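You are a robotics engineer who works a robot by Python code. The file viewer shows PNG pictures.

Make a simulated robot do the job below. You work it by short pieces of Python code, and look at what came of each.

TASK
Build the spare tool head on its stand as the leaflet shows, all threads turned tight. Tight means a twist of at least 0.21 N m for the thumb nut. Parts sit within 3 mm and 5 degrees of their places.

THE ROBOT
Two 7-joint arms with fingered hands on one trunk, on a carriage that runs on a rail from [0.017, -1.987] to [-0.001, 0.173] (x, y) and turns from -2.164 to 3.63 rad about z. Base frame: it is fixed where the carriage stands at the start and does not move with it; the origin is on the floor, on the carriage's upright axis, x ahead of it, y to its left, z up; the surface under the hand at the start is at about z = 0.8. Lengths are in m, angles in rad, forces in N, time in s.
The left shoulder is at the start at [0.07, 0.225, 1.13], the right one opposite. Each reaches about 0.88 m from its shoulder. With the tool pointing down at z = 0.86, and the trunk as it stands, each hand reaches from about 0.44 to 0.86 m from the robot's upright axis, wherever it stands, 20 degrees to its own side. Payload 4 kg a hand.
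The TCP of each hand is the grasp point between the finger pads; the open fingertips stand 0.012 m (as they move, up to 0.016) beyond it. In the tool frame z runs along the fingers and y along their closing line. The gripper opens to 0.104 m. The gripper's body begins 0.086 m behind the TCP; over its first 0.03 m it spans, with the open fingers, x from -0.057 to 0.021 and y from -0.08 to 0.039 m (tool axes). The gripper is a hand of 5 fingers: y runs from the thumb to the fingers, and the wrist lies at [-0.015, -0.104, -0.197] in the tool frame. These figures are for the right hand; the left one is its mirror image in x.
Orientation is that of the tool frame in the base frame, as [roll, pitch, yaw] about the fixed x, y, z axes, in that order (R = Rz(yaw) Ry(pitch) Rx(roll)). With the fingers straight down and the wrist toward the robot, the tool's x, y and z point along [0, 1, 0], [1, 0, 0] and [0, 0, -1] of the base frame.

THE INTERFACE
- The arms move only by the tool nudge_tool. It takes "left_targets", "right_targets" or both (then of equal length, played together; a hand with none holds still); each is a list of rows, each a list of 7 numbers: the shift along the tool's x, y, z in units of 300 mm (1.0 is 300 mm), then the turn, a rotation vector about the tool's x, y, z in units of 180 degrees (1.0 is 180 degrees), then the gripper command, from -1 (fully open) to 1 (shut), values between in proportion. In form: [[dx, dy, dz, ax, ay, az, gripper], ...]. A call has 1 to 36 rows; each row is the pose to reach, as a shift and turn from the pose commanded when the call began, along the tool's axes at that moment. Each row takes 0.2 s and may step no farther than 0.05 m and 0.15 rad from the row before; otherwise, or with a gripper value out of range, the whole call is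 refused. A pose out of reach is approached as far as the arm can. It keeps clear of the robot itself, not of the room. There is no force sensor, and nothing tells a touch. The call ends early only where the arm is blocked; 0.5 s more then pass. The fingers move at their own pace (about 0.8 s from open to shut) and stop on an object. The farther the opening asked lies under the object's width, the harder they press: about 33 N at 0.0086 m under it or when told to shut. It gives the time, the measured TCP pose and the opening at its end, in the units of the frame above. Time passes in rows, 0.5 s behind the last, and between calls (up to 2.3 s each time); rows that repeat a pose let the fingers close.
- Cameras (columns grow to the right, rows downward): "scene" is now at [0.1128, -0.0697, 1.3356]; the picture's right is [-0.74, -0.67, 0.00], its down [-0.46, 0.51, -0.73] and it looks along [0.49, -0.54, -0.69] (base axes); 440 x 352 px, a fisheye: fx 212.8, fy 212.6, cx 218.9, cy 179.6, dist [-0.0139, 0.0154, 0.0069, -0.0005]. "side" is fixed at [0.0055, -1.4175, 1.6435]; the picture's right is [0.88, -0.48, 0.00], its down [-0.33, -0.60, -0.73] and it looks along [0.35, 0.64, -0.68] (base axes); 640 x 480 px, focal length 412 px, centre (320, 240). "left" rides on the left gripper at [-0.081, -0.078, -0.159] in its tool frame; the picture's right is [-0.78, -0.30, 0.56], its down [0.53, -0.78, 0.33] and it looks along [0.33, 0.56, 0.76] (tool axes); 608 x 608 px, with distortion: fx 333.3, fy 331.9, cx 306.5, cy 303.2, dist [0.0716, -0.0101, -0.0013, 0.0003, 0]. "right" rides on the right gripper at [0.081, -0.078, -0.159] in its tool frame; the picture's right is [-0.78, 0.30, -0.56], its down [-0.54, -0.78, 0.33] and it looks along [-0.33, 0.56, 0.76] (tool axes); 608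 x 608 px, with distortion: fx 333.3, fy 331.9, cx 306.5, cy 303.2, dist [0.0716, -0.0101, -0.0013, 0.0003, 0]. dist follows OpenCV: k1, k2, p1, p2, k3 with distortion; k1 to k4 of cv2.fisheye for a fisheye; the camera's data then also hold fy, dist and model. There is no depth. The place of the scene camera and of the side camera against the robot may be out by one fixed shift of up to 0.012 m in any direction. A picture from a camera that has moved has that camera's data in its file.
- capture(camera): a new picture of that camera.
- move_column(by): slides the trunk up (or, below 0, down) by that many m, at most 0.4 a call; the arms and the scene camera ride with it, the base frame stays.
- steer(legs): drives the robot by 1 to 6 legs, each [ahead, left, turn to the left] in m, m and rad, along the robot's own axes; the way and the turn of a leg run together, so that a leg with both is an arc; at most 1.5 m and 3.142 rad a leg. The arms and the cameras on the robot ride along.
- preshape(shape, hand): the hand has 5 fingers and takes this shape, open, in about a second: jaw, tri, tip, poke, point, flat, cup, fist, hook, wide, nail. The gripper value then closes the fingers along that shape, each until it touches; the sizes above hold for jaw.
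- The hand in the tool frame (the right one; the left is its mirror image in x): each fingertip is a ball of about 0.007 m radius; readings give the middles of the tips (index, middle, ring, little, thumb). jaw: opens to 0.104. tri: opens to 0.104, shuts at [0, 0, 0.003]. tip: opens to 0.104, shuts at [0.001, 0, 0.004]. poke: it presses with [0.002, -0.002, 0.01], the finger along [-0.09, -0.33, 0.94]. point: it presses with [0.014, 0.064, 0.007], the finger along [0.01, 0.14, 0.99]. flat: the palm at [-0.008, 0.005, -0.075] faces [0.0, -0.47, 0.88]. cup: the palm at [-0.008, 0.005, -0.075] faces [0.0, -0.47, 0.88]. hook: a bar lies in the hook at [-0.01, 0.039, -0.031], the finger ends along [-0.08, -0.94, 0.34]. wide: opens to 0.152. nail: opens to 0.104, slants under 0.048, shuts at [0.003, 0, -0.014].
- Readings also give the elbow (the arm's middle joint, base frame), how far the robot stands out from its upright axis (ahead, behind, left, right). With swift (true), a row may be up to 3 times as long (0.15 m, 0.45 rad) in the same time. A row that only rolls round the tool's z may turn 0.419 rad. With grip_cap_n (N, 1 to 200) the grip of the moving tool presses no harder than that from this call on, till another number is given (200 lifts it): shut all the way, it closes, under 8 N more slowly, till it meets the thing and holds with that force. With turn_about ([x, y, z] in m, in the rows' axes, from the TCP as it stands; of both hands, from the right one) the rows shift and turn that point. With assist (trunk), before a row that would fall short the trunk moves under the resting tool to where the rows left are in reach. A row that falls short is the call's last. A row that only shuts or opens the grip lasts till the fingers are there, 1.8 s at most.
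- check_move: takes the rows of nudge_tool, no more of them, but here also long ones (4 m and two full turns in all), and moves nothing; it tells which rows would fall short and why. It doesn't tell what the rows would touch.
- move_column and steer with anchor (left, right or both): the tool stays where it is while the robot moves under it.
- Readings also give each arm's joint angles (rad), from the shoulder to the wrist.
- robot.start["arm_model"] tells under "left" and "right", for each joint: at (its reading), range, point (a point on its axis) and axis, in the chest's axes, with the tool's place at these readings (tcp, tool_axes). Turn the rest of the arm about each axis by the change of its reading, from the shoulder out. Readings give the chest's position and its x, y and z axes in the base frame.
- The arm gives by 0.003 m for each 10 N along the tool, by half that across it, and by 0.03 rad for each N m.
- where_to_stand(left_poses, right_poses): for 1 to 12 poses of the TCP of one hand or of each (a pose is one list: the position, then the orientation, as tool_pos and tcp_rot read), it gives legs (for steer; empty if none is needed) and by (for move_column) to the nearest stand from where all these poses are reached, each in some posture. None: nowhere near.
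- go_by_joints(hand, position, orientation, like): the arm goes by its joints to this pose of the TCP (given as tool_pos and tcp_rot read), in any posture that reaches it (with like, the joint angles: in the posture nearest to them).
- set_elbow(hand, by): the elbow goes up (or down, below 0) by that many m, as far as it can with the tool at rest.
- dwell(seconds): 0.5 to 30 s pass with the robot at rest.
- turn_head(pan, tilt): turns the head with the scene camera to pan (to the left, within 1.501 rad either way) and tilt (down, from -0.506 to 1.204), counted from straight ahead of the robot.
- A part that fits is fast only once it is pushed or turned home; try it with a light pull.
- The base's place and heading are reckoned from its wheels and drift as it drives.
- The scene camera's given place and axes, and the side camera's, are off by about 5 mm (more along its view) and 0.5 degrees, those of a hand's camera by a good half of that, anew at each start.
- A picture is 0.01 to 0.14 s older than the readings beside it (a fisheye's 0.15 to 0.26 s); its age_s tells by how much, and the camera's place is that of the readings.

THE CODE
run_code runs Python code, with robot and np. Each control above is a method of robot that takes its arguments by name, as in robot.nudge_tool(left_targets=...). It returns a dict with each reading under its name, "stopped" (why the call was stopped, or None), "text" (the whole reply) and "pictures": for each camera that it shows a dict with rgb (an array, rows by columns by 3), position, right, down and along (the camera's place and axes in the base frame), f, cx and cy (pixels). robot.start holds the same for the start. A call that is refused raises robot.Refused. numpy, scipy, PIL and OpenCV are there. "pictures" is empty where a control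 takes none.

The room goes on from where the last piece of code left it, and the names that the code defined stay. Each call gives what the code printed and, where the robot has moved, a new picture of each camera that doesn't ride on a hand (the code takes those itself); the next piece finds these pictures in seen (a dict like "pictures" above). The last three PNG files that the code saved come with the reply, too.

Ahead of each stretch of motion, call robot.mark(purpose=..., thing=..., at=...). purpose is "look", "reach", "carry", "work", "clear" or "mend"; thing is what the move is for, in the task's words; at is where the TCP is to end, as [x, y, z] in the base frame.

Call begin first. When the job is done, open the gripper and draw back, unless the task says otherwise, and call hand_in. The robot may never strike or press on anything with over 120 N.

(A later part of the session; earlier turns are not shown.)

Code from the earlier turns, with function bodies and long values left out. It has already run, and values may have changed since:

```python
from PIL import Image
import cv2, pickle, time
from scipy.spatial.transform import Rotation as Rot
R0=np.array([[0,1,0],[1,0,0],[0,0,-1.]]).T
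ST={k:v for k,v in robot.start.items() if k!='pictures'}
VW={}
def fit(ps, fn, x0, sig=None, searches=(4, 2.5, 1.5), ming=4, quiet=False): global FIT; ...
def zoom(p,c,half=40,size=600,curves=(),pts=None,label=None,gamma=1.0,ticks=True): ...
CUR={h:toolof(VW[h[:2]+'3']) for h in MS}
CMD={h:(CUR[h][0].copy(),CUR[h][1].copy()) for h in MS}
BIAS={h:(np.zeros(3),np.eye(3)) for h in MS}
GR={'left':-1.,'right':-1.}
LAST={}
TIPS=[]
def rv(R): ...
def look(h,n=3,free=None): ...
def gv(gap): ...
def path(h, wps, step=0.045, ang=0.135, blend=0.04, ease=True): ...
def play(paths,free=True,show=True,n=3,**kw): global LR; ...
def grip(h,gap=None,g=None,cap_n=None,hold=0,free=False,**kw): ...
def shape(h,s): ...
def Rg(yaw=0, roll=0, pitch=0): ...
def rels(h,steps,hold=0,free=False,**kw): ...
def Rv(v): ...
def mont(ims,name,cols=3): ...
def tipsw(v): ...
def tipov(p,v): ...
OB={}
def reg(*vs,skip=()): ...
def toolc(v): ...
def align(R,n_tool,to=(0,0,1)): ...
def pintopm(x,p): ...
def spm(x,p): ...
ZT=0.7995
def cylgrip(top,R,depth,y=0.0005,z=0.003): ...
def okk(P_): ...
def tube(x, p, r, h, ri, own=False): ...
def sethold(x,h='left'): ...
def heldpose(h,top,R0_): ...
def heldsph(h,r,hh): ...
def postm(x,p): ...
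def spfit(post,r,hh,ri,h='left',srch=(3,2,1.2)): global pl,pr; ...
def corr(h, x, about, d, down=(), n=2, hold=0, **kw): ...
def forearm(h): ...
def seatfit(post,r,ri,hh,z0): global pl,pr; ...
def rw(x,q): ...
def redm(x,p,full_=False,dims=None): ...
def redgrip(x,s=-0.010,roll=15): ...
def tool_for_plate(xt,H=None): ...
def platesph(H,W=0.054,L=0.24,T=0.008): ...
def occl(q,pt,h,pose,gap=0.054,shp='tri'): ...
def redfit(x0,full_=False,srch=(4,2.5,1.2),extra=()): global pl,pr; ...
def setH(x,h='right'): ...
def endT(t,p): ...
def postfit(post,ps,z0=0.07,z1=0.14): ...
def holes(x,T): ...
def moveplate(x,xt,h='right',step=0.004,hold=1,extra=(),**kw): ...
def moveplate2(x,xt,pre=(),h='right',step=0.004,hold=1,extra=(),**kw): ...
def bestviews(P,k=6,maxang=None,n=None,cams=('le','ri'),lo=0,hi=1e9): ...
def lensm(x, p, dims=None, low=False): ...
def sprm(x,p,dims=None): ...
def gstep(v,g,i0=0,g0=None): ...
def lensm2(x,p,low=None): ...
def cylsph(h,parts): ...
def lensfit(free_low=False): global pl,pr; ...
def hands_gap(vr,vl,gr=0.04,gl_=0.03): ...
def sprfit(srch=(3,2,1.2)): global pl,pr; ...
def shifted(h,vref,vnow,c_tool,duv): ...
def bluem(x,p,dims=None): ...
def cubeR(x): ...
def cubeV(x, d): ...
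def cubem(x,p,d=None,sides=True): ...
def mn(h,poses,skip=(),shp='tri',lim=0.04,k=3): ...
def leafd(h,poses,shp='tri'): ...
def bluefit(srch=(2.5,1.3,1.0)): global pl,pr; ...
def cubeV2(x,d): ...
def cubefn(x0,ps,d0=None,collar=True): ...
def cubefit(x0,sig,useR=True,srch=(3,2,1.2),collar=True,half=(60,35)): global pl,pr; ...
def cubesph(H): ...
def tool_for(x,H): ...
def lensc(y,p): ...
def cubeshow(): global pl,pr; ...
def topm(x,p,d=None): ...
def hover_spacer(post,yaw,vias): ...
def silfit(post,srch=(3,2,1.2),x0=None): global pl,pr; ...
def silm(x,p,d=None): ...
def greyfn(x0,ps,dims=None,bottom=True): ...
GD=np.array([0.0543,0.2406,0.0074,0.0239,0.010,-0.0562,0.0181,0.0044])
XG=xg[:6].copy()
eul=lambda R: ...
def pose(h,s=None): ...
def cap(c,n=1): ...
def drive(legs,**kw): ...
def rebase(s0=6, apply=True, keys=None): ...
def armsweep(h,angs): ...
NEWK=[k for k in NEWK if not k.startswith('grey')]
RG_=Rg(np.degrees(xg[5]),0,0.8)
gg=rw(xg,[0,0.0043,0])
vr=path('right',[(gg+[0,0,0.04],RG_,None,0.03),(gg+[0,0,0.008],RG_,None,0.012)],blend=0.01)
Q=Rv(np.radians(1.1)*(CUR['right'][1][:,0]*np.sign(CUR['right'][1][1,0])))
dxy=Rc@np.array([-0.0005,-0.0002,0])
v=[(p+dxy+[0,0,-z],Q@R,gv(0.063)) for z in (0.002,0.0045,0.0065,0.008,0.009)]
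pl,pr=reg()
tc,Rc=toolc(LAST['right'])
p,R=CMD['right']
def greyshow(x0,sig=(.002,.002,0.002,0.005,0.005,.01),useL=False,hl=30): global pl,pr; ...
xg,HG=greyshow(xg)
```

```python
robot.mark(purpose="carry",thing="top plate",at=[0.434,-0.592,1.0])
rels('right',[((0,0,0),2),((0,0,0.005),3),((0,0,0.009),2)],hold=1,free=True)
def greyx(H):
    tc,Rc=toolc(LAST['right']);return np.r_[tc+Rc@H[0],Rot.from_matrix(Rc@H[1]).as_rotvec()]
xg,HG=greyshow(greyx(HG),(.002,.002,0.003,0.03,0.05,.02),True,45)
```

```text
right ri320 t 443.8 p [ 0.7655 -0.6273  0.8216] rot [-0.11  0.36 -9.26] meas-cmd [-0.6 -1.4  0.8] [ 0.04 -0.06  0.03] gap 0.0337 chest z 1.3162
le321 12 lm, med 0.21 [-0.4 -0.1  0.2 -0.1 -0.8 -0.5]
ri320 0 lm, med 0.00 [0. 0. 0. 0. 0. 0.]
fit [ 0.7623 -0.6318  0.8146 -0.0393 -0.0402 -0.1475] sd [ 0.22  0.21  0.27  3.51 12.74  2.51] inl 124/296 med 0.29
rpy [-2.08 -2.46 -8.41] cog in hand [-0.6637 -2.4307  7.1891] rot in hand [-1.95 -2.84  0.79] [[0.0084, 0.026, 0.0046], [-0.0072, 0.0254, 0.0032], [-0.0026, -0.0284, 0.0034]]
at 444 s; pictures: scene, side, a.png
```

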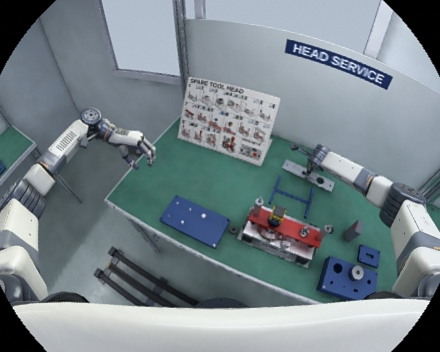

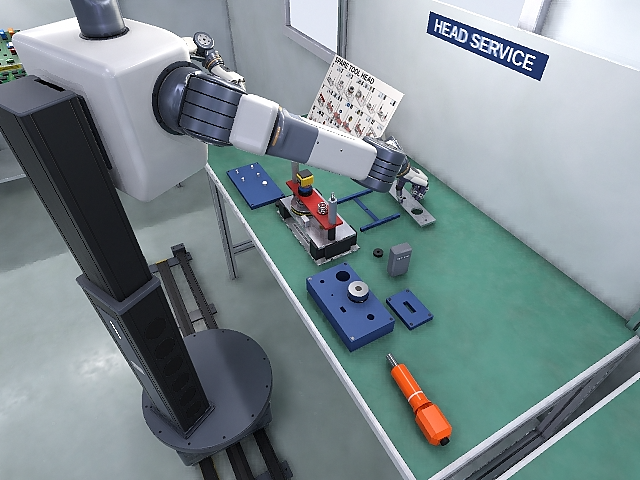

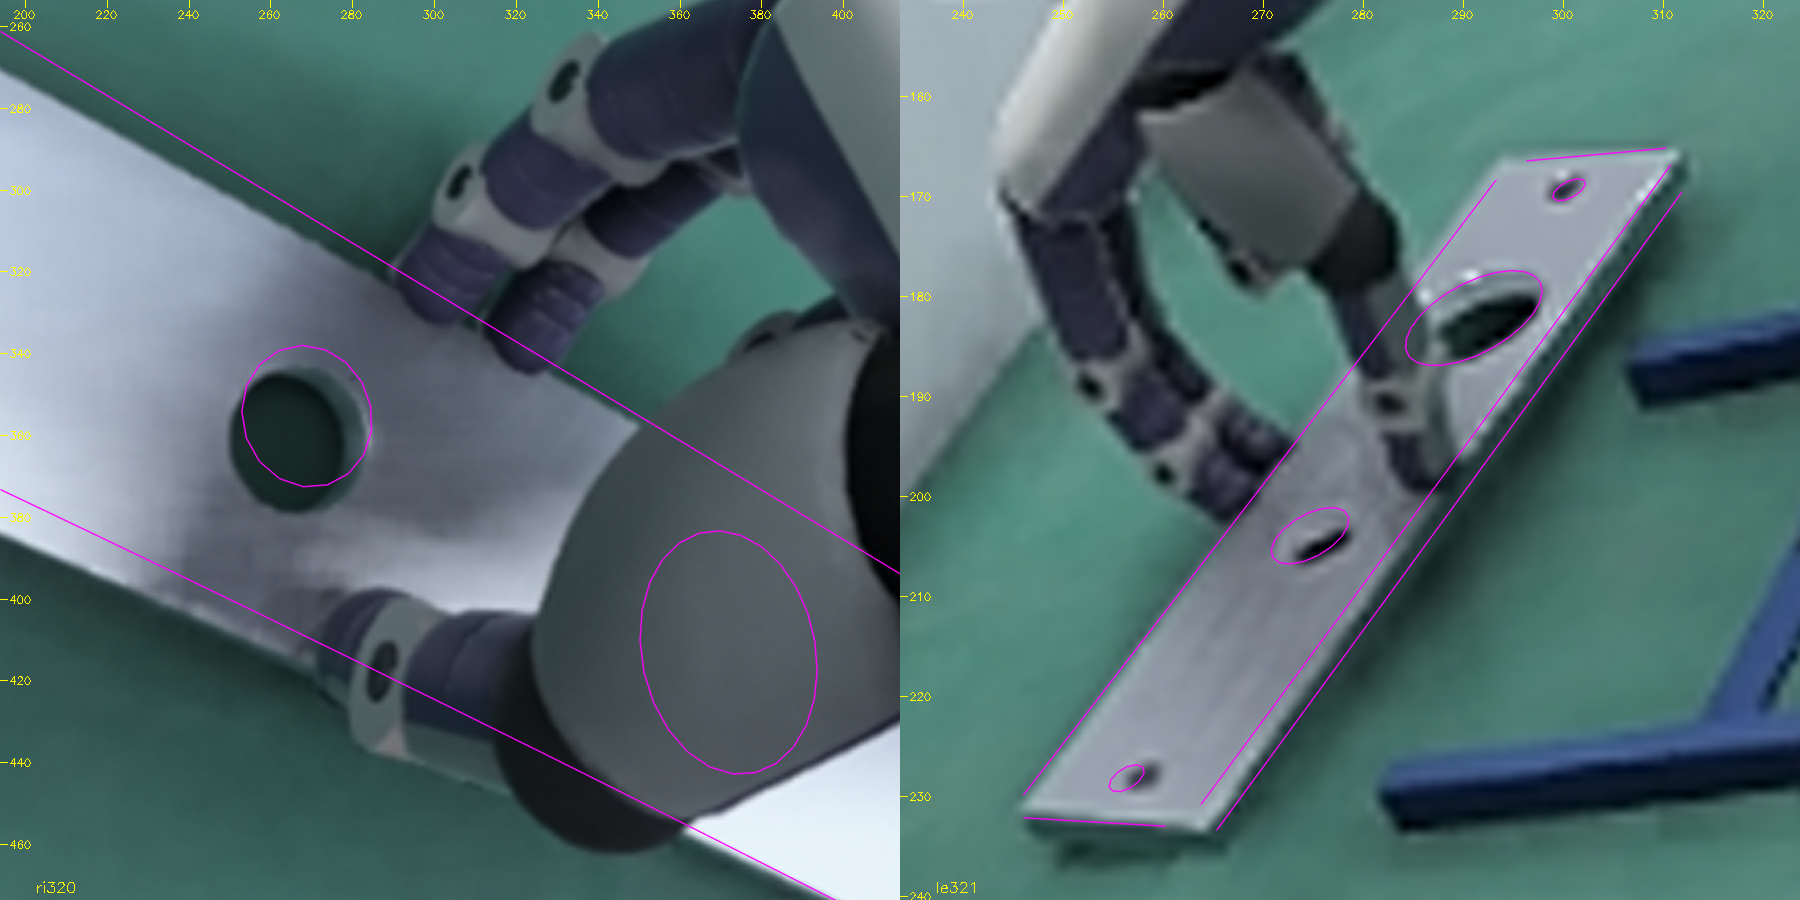

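```python
import inspect
look('right');look('left');pl,pr=reg()
tc,Rc=toolc(LAST['right'])
print(tc, ST['right_finger_gap'], ST['right_fingertips'])
print(pl['name'],pr['name'])
Image.fromarray(pr['rgb']).resize((1216,1216),Image.LANCZOS).save('b.png')
Image.fromarray(pl['rgb']).resize((1216,1216),Image.LANCZOS).save('c.png')
s=robot.capture(camera='side')['pictures']['side'];sc=robot.capture(camera='scene')['pictures']['scene']
mont([cv2.resize(s['rgb'],(960,720)),cv2.resize(sc['rgb'],(900,720))[:,:,:]],'a.png',2) if False else Image.fromarray(np.hstack([cv2.resize(s['rgb'],(960,720),interpolation=cv2.INTER_CUBIC),cv2.resize(sc['rgb'],(900,720),interpolation=cv2.INTER_CUBIC)])).save('a.png')
print(XG,HG,GD)
```

```text
le323 13 lm, med 0.24 [-0.4 -0.2  0.  -0.1 -0.9 -0.4]
ri322 0 lm, med 0.00 [0. 0. 0. 0. 0. 0.]
[ 0.7655 -0.6273  0.8216] 0.0337 [[0.0084, 0.026, 0.0046], [-0.0072, 0.0254, 0.0032], [-0.0246, -0.0039, -0.0649], [-0.0371, -0.005, -0.0703], [-0.0026, -0.0284, 0.0034]]
le323 ri322
[ 0.7649 -0.6294  0.8074  0.      0.     -0.1608] (array([-0.005 , -0.0024,  0.007 ]), array([[ 0.0147,  0.9993,  0.0337],
       [ 0.9987, -0.013 , -0.0498],
       [-0.0493,  0.0343, -0.9982]])) [ 0.0543  0.2406  0.0074  0.0239  0.01   -0.0562  0.0181  0.0044]
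at 444 s; pictures: b.png, c.png, a.png
```

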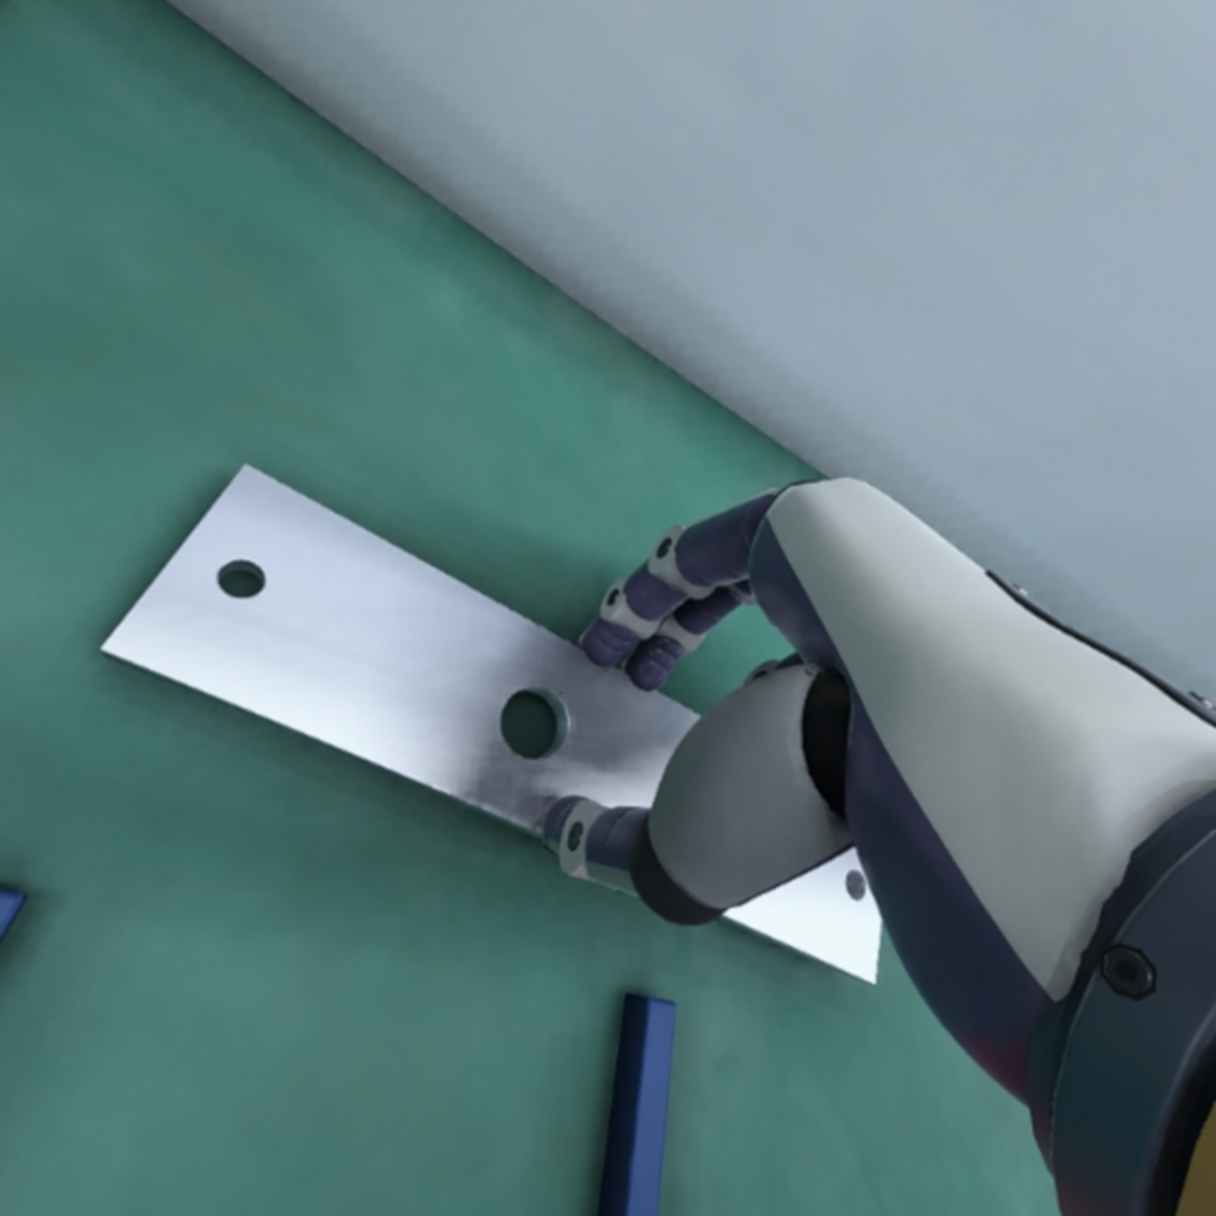

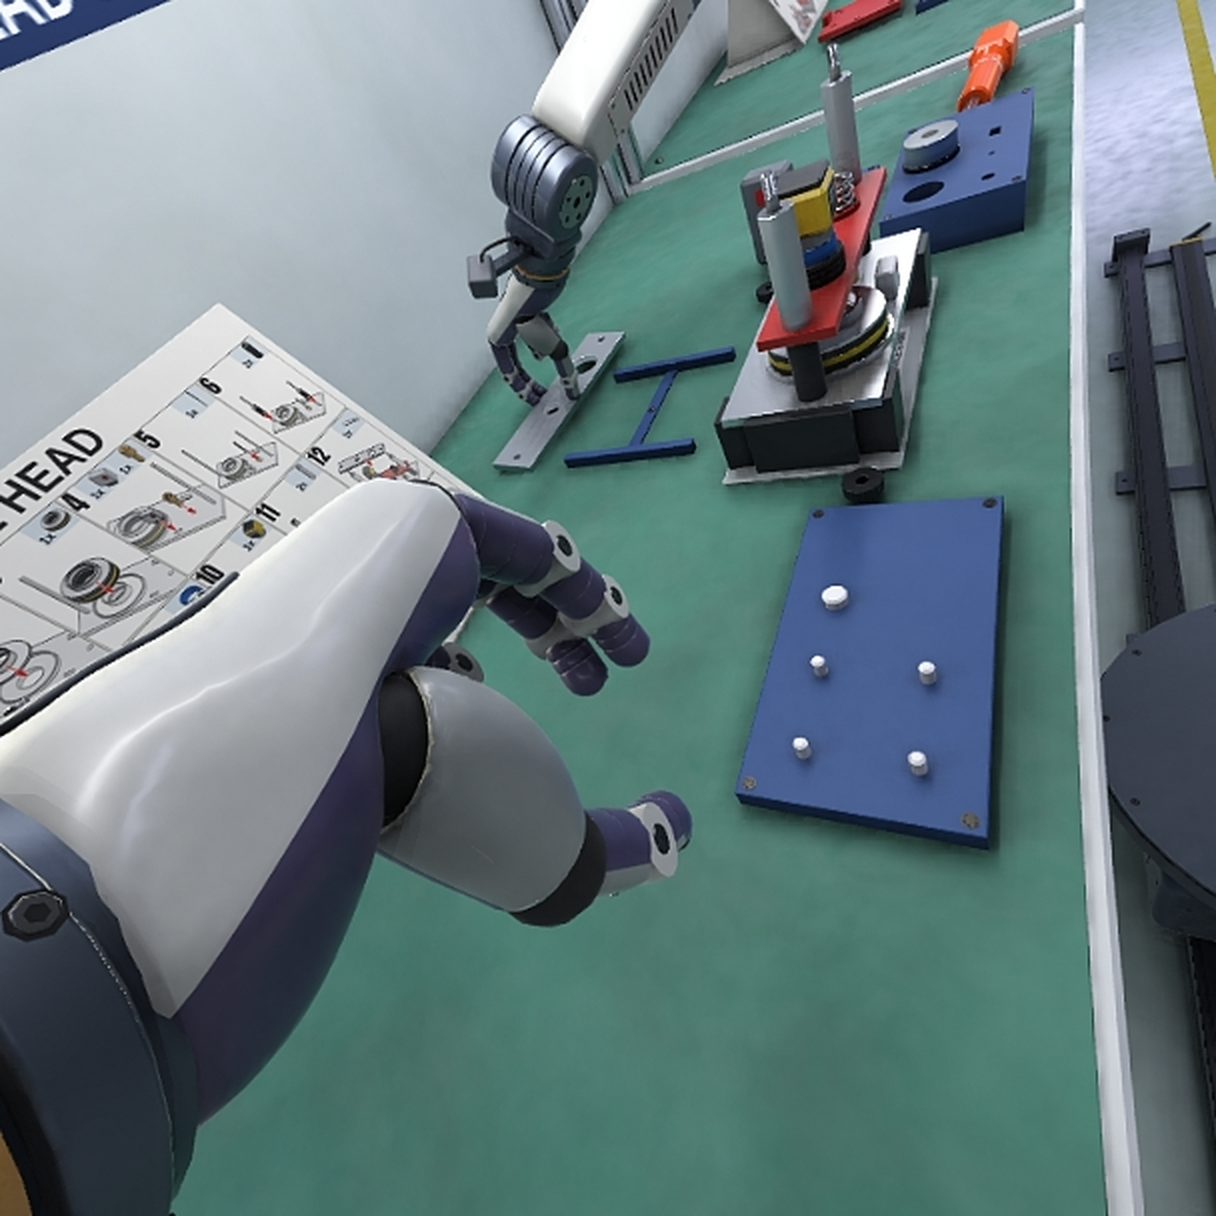

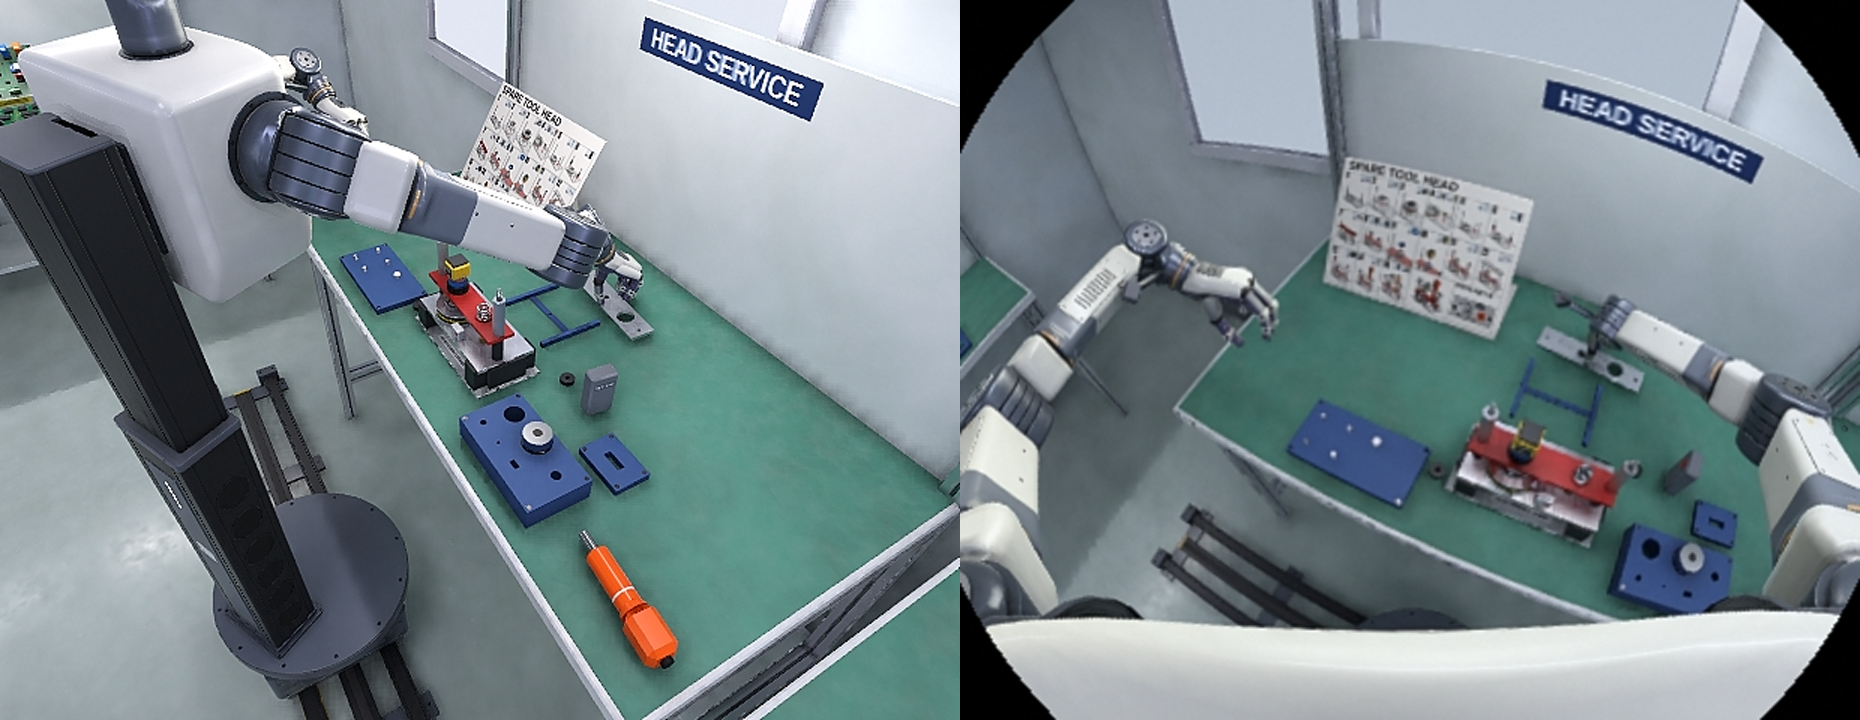

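```python
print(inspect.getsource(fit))
for x0 in [XG.copy(), greyx(HG)]:
    ps=[pr,pl]
    x=fit(ps,greyfn(x0,ps,GD,False),x0,[0.005,0.005,0.006,.05,.05,.03],searches=(6,4,3,1.8,1.0))
    print(np.round(x[:3],4),np.round(Rot.from_rotvec(x[3:6]).as_euler('xyz',degrees=True),2))
mont([zoom(pr,tc,130,900,greyfn(x,[pr],GD)(x,pr)),zoom(pl,x[:3]+[0,0,0.005],45,900,greyfn(x,[pl],GD)(x,pl)),zoom(pr,tc,70,900),zoom(pl,x[:3]+[0,0,0.005],45,900)],'a.png',2)
```

```text
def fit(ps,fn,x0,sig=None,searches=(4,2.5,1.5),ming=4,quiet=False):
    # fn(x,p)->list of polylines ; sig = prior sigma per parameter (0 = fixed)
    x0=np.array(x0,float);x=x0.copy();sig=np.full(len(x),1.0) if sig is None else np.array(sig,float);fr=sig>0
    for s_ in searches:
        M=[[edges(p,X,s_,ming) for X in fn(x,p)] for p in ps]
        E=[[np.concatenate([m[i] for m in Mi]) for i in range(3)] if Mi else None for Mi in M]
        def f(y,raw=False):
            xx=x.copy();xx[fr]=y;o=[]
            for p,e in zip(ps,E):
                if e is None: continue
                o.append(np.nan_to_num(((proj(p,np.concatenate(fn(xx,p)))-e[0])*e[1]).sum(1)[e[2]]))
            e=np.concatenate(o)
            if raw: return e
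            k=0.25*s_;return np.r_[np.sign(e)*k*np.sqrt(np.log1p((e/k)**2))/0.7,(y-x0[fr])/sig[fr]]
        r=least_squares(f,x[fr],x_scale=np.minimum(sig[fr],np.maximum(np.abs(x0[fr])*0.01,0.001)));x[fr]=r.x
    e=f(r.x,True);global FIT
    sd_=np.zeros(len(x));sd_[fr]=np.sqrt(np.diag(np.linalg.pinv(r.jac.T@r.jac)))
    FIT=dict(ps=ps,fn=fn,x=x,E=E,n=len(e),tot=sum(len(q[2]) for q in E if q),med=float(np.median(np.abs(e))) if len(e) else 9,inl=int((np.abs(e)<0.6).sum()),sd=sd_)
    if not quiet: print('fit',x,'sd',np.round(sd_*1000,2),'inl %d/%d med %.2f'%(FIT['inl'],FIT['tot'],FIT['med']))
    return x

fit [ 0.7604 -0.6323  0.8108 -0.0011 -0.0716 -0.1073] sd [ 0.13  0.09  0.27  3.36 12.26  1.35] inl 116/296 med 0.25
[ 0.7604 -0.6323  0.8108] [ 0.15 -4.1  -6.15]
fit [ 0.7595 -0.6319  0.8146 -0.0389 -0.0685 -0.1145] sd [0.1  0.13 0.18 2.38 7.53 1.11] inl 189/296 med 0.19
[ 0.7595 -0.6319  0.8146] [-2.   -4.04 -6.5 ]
at 444 s; pictures: a.png
```

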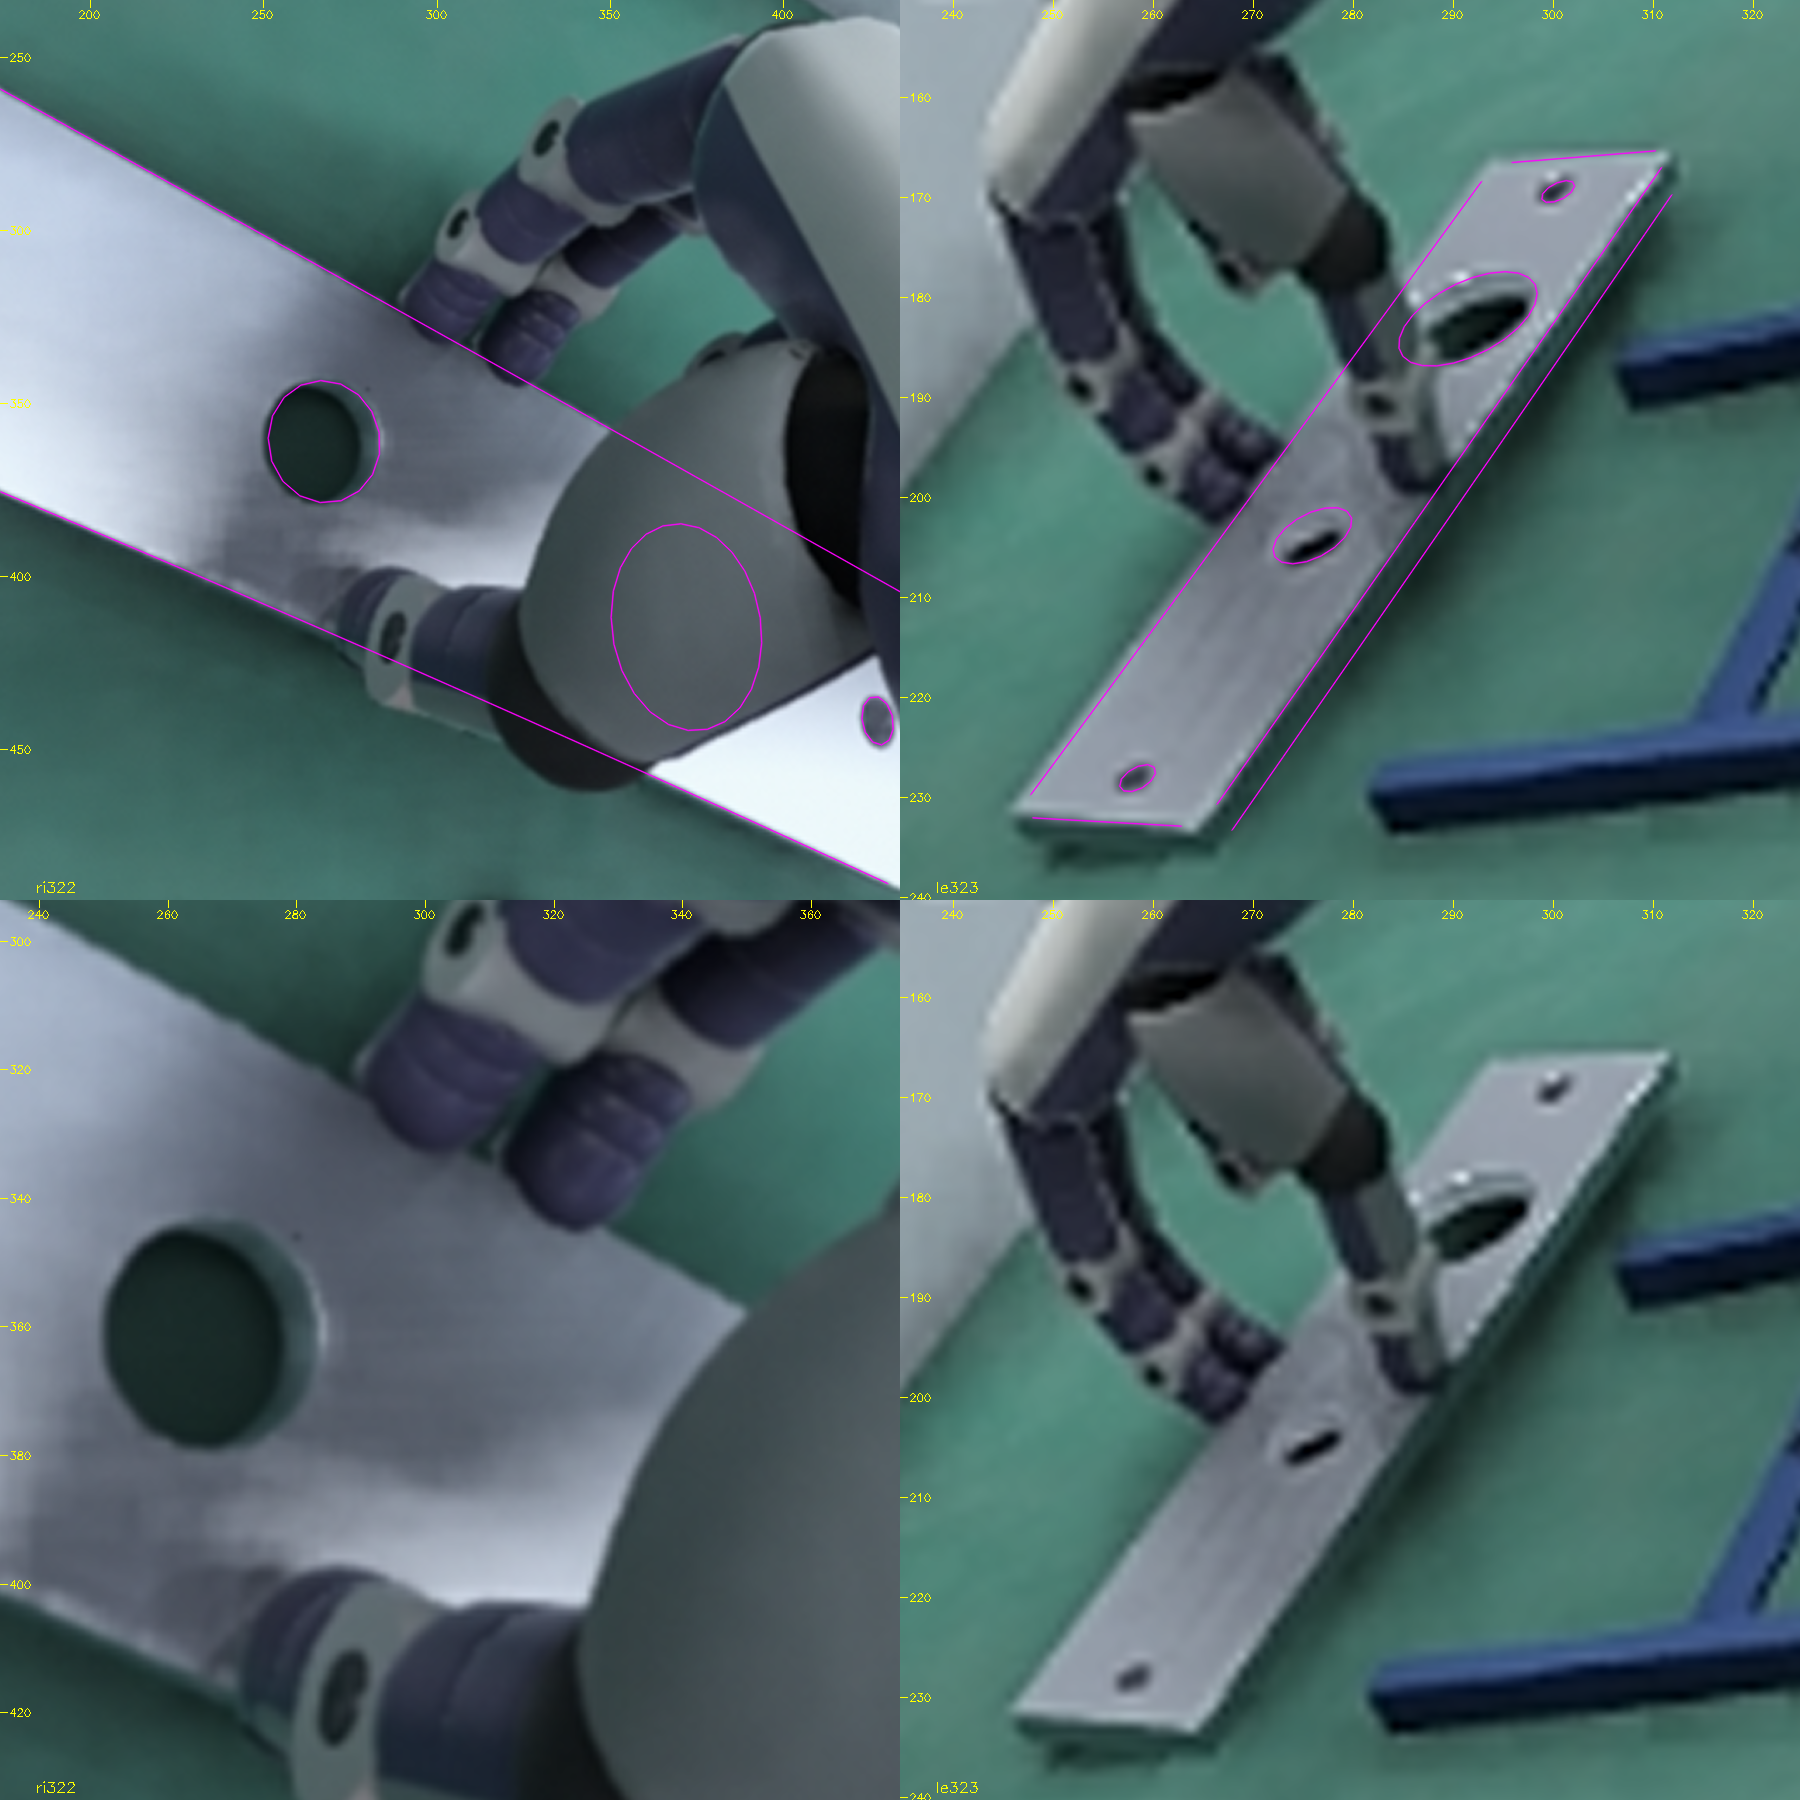

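```python
from collections import Counter
print(Counter([(t[0],t[1]) for t in TIPS]))
seen_=set()
for t in TIPS:
    if t[1] in('nail','tip','wide'):
        k=(t[0],t[1],round(t[2],2),round(t[3],3))
        if k in seen_: continue
        seen_.add(k);print(t[0],t[1],round(t[2],3),t[3],t[4][0],t[4][1],t[4][4])
print()
for t in TIPS[-14:]: print(t[0],t[1],round(t[2],3),t[3],t[4][0],t[4][1],t[4][4])
print(list(VW[pl['name']].keys()))
print([k for k in OB])
```

```text
Counter({('left', 'tri'): 106, ('right', 'tri'): 74, ('right', 'tip'): 14, ('left', 'poke'): 10})
right tip -1 0.0961 [0.0, 0.056, 0.0032] [-0.009, -0.0031, -0.0438] [0.0004, -0.0585, 0.0024]
right tip 0.538 0.0242 [0.0, 0.0191, 0.0047] [-0.009, -0.0037, -0.0472] [0.0002, -0.0202, 0.0036]
right tip 1.0 0.0072 [0.002, 0.0041, 0.0024] [-0.0087, -0.003, -0.0561] [0.0013, -0.0058, 0.0009]
right tip 1.0 0.0053 [0.0021, 0.0042, 0.0015] [-0.008, -0.0038, -0.05] [0.0022, -0.0064, 0.0022]
right tip 0.538 0.0274 [0.0003, 0.0193, 0.0038] [-0.0097, -0.0044, -0.048] [0.0001, -0.0207, 0.0037]
right tip 0.692 0.0171 [0.0018, 0.0104, 0.0025] [-0.0092, -0.0037, -0.0484] [0.0011, -0.0108, 0.0005]
right tip 1.0 0.0006 [0.0014, 0.0071, 0.0039] [-0.0087, -0.0029, -0.0553] [0.0009, -0.0093, 0.0036]
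right tip 1.0 0.0 [0.0006, 0.0066, 0.0045] [-0.0072, -0.0019, -0.0592] [0.0005, -0.0094, 0.0032]
right tip 0.423 0.0312 [-0.0001, 0.0218, 0.0041] [-0.0083, -0.0038, -0.0488] [0.0004, -0.0227, 0.0034]

left tri 0.269 0.0389 [-0.0087, 0.0258, 0.0037] [0.0082, 0.0263, 0.0036] [-0.0001, -0.0264, 0.0026]
left tri 0.269 0.0389 [-0.0087, 0.0258, 0.0037] [0.0082, 0.0263, 0.0036] [-0.0001, -0.0264, 0.0026]
left tri 0.269 0.0389 [-0.0087, 0.0258, 0.0037] [0.0082, 0.0263, 0.0036] [-0.0001, -0.0264, 0.0026]
left tri 1.0 0.0171 [-0.0085, 0.0125, 0.0035] [0.0087, 0.0148, 0.004] [-0.0005, -0.0199, 0.0028]
left tri 1.0 0.0141 [-0.0085, 0.0125, 0.0035] [0.0093, 0.0105, 0.0034] [0.0006, -0.0178, 0.0037]
left tri 1.0 0.014 [-0.0085, 0.0125, 0.0035] [0.0093, 0.0105, 0.0034] [0.0006, -0.0178, 0.0037]
left tri 1.0 0.0136 [-0.0085, 0.0125, 0.0035] [0.0091, 0.0118, 0.0039] [0.001, -0.0169, 0.003]
left tri 0.288 0.0382 [-0.009, 0.0264, 0.0031] [0.0081, 0.0252, 0.0042] [-0.0001, -0.0271, 0.003]
left tri 0.288 0.0382 [-0.009, 0.0264, 0.0031] [0.0081, 0.0252, 0.0042] [-0.0001, -0.0271, 0.003]
right tri -0.346 0.0701 [0.009, 0.0424, 0.0035] [-0.0074, 0.0419, 0.0044] [0.0, -0.0429, 0.0026]
right tri -0.346 0.0701 [0.009, 0.0424, 0.0035] [-0.0074, 0.0419, 0.0044] [0.0, -0.0429, 0.0026]
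right tri -0.212 0.0625 [0.0091, 0.0378, 0.0036] [-0.009, 0.0376, 0.0022] [-0.0004, -0.0394, 0.0023]
right tri 1.0 0.0521 [0.0091, 0.0321, 0.0046] [-0.0084, 0.0318, 0.0041] [-0.0001, -0.0353, 0.0029]
right tri 1.0 0.0337 [0.0084, 0.026, 0.0046] [-0.0072, 0.0254, 0.0032] [-0.0026, -0.0284, 0.0034]
['position', 'right', 'down', 'along', 'f', 'cx', 'cy', 'fy', 'dist', 'model', 'age_s', 'rgb', 'cam', 'station', 'name', 'tips', 'gap', 'shape']
['table', 'postL', 'postR', 'ring', 'ring2', 'sensor', 'bush', 'rack', 'adaptor', 'box', 'peg', 'leaflet2', 'leaflet3', 'pin', 'blkR', 'blkL', 'base', 'foot', 'supL', 'supR', 'railR', 'railL', 'nutR', 'nutL', 'grey', 'red', 'seat', 'lens', 'stub', 'spring', 'blue', 'cube', 'silR', 'silL']
at 444 s; pictures: none, as the robot has not moved
```

```python
robot.mark(purpose='mend',thing='grey top plate',at=[0.7655,-0.6273,0.855])
print(CMD['right'][0],CUR['right'][0],BIAS['right'][0])
p,R=CMD['right']
v=[(p+[0,0,-0.003],R,1.0),(p+[0,0,-0.006],R,1.0),(p+[0,0,-0.006],R,gv(0.075)),(p+[0,0,-0.001],R,gv(0.075)),(p+[0,0,0.014],R,gv(0.075)),(p+[0,0,0.032],R,gv(0.075))]
play({'right':v},free=True)
print(ST['right_fingertips'],ST['right_finger_gap'])
look('left');pl,pr=reg()
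x0=np.r_[0.7600,-0.632,0.8074,0,0,-0.1145]
ps=[pr,pl];x=fit(ps,greyfn(x0,ps,GD,False),x0,[0.005,0.005,0.002,.005,.005,.03],searches=(6,4,3,1.8,1.0))
print(np.round(x[:3],4),np.round(Rot.from_rotvec(x[3:6]).as_euler('xyz',degrees=True),2))
tc,Rc=toolc(LAST['right'])
mont([zoom(pr,x[:3],170,900,greyfn(x,[pr],GD)(x,pr)),zoom(pl,x[:3]+[0,0,0.025],55,900,greyfn(x,[pl],GD)(x,pl))],'a.png',2)
```

```text
[ 0.7661 -0.6259  0.8209] [ 0.7655 -0.6273  0.8216] [-0.0006 -0.0014  0.0008]
right ri324 t 446.3 p [ 0.7642 -0.6248  0.8546] rot [-0.08  0.2  -9.22] meas-cmd [-1.8  1.2  1.7] [ 0.04 -0.22  0.07] gap 0.0747 chest z 1.3168
[[0.0088, 0.0453, 0.0033], [-0.0077, 0.0452, 0.0038], [-0.0244, -0.0065, -0.0555], [-0.0368, -0.0084, -0.0622], [0.0005, -0.0463, 0.0021]] 0.0747
le325 10 lm, med 0.64 [-0.1  0.8  0.1 -0.7 -0.   0. ]
ri324 0 lm, med 0.00 [0. 0. 0. 0. 0. 0.]
fit [ 0.7599 -0.6309  0.8078  0.0013  0.0008 -0.1245] sd [0.11 0.11 0.19 2.18 4.32 1.52] inl 210/296 med 0.13
[ 0.7599 -0.6309  0.8078] [ 0.07  0.05 -7.13]
at 446 s; pictures: scene, side, a.png
```

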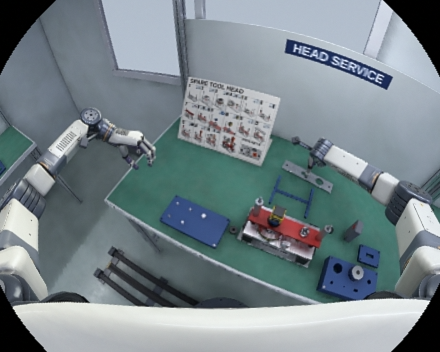

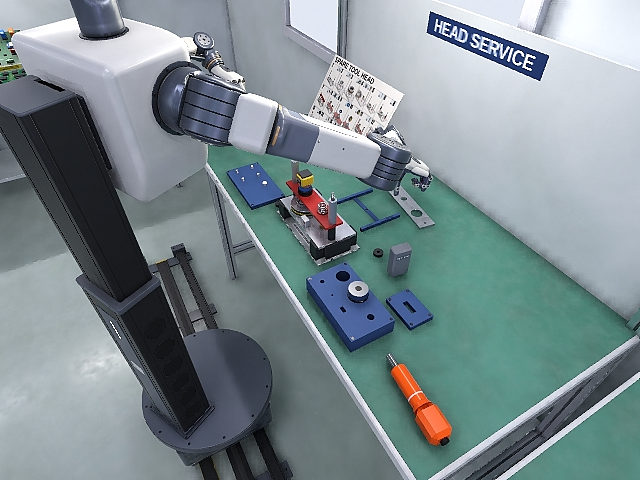

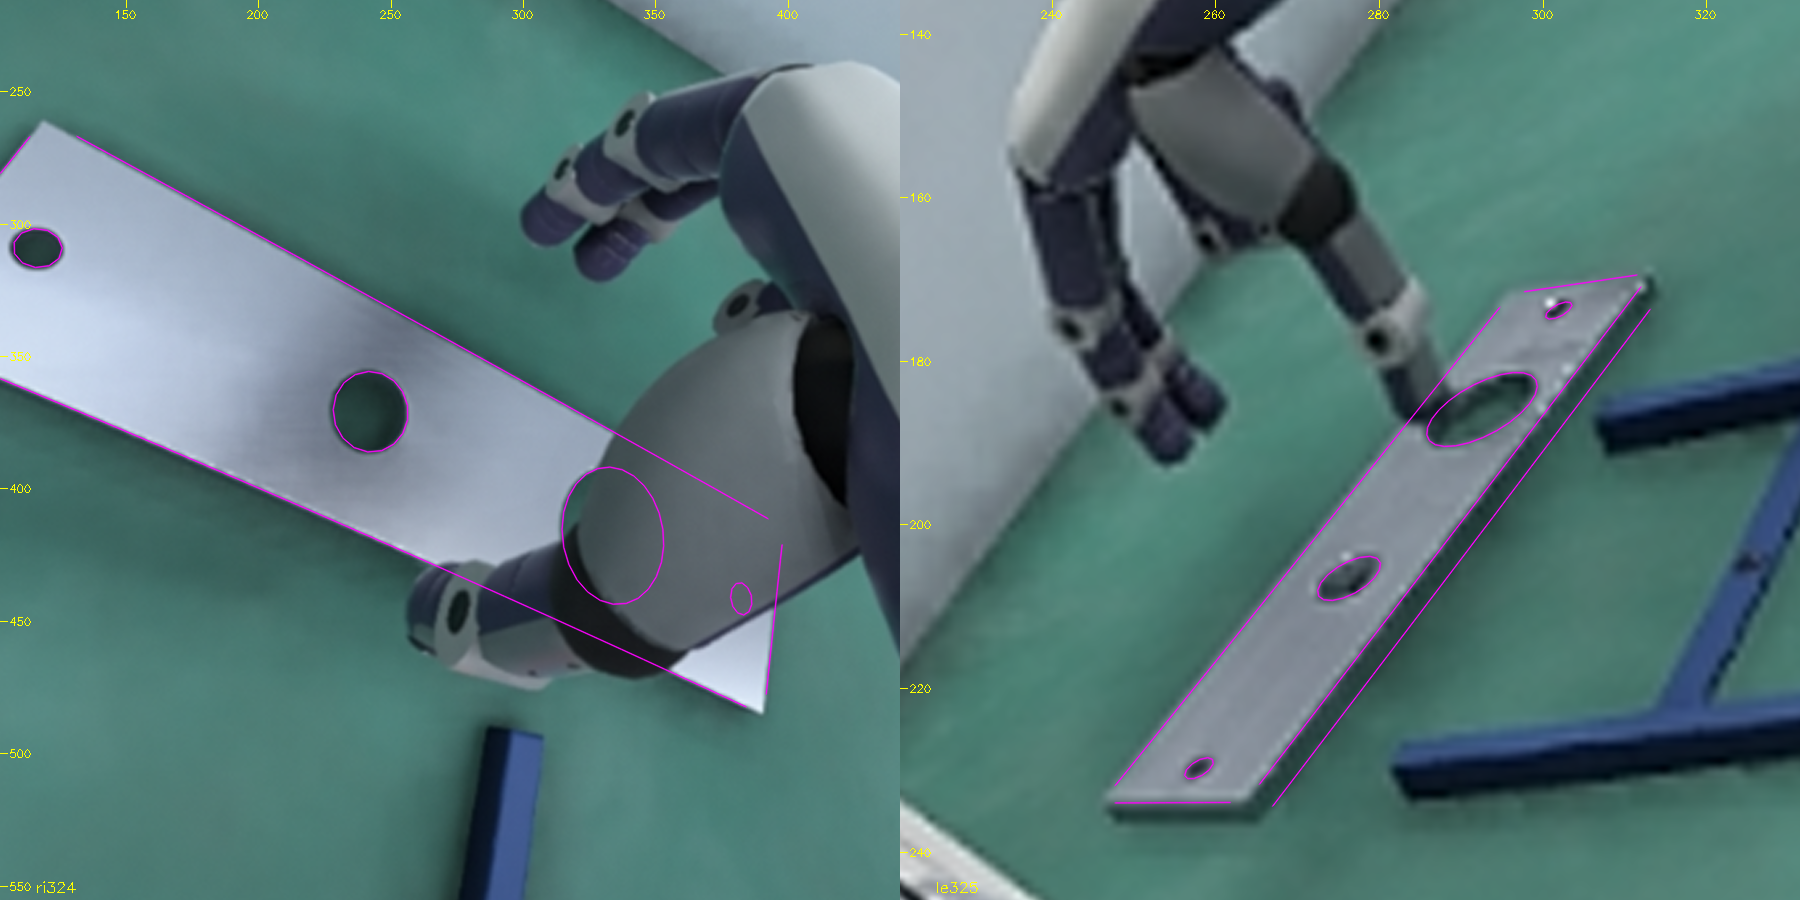

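```python
XG=x.copy();XG[3:5]=0
shape('right','nail')
grip('right',gap=0.062,cap_n=12,free=True)
look('left');pl,pr=reg();tc,Rc=toolc(LAST['right'])
mont([zoom(pr,tc,130,900,tipov(pr,pr['name'])),zoom(pl,tc+[0,0,0.015],35,900,tipov(pl,pr['name'])),zoom(pr,tc,130,900),zoom(pl,tc+[0,0,0.015],35,900)],'a.png',2)
```

```text
nail [[0.0011, 0.0592, 0.0018], [-0.0092, -0.0041, -0.0435], [-0.0244, -0.0065, -0.0555], [-0.0368, -0.0084, -0.0622], [-0.0008, -0.0592, 0.0018]] 0.0984
right ri326 t 448.4 p [ 0.7645 -0.6246  0.8542] rot [-0.07  0.24 -9.22] meas-cmd [-1.5  1.3  1.3] [ 0.06 -0.19  0.07] gap 0.062 chest z 1.3168
 tips [[-0.0004, 0.0382, -0.004], [-0.0088, -0.0037, -0.0471], [-0.0244, -0.0065, -0.0555], [-0.0368, -0.0084, -0.0622], [-0.0011, -0.0386, -0.0042]]
le327 9 lm, med 0.48 [-0.1  0.7  0.1 -1.1 -0.2  0.4]
ri326 0 lm, med 0.00 [0. 0. 0. 0. 0. 0.]
at 448 s; pictures: scene, side, a.png
```

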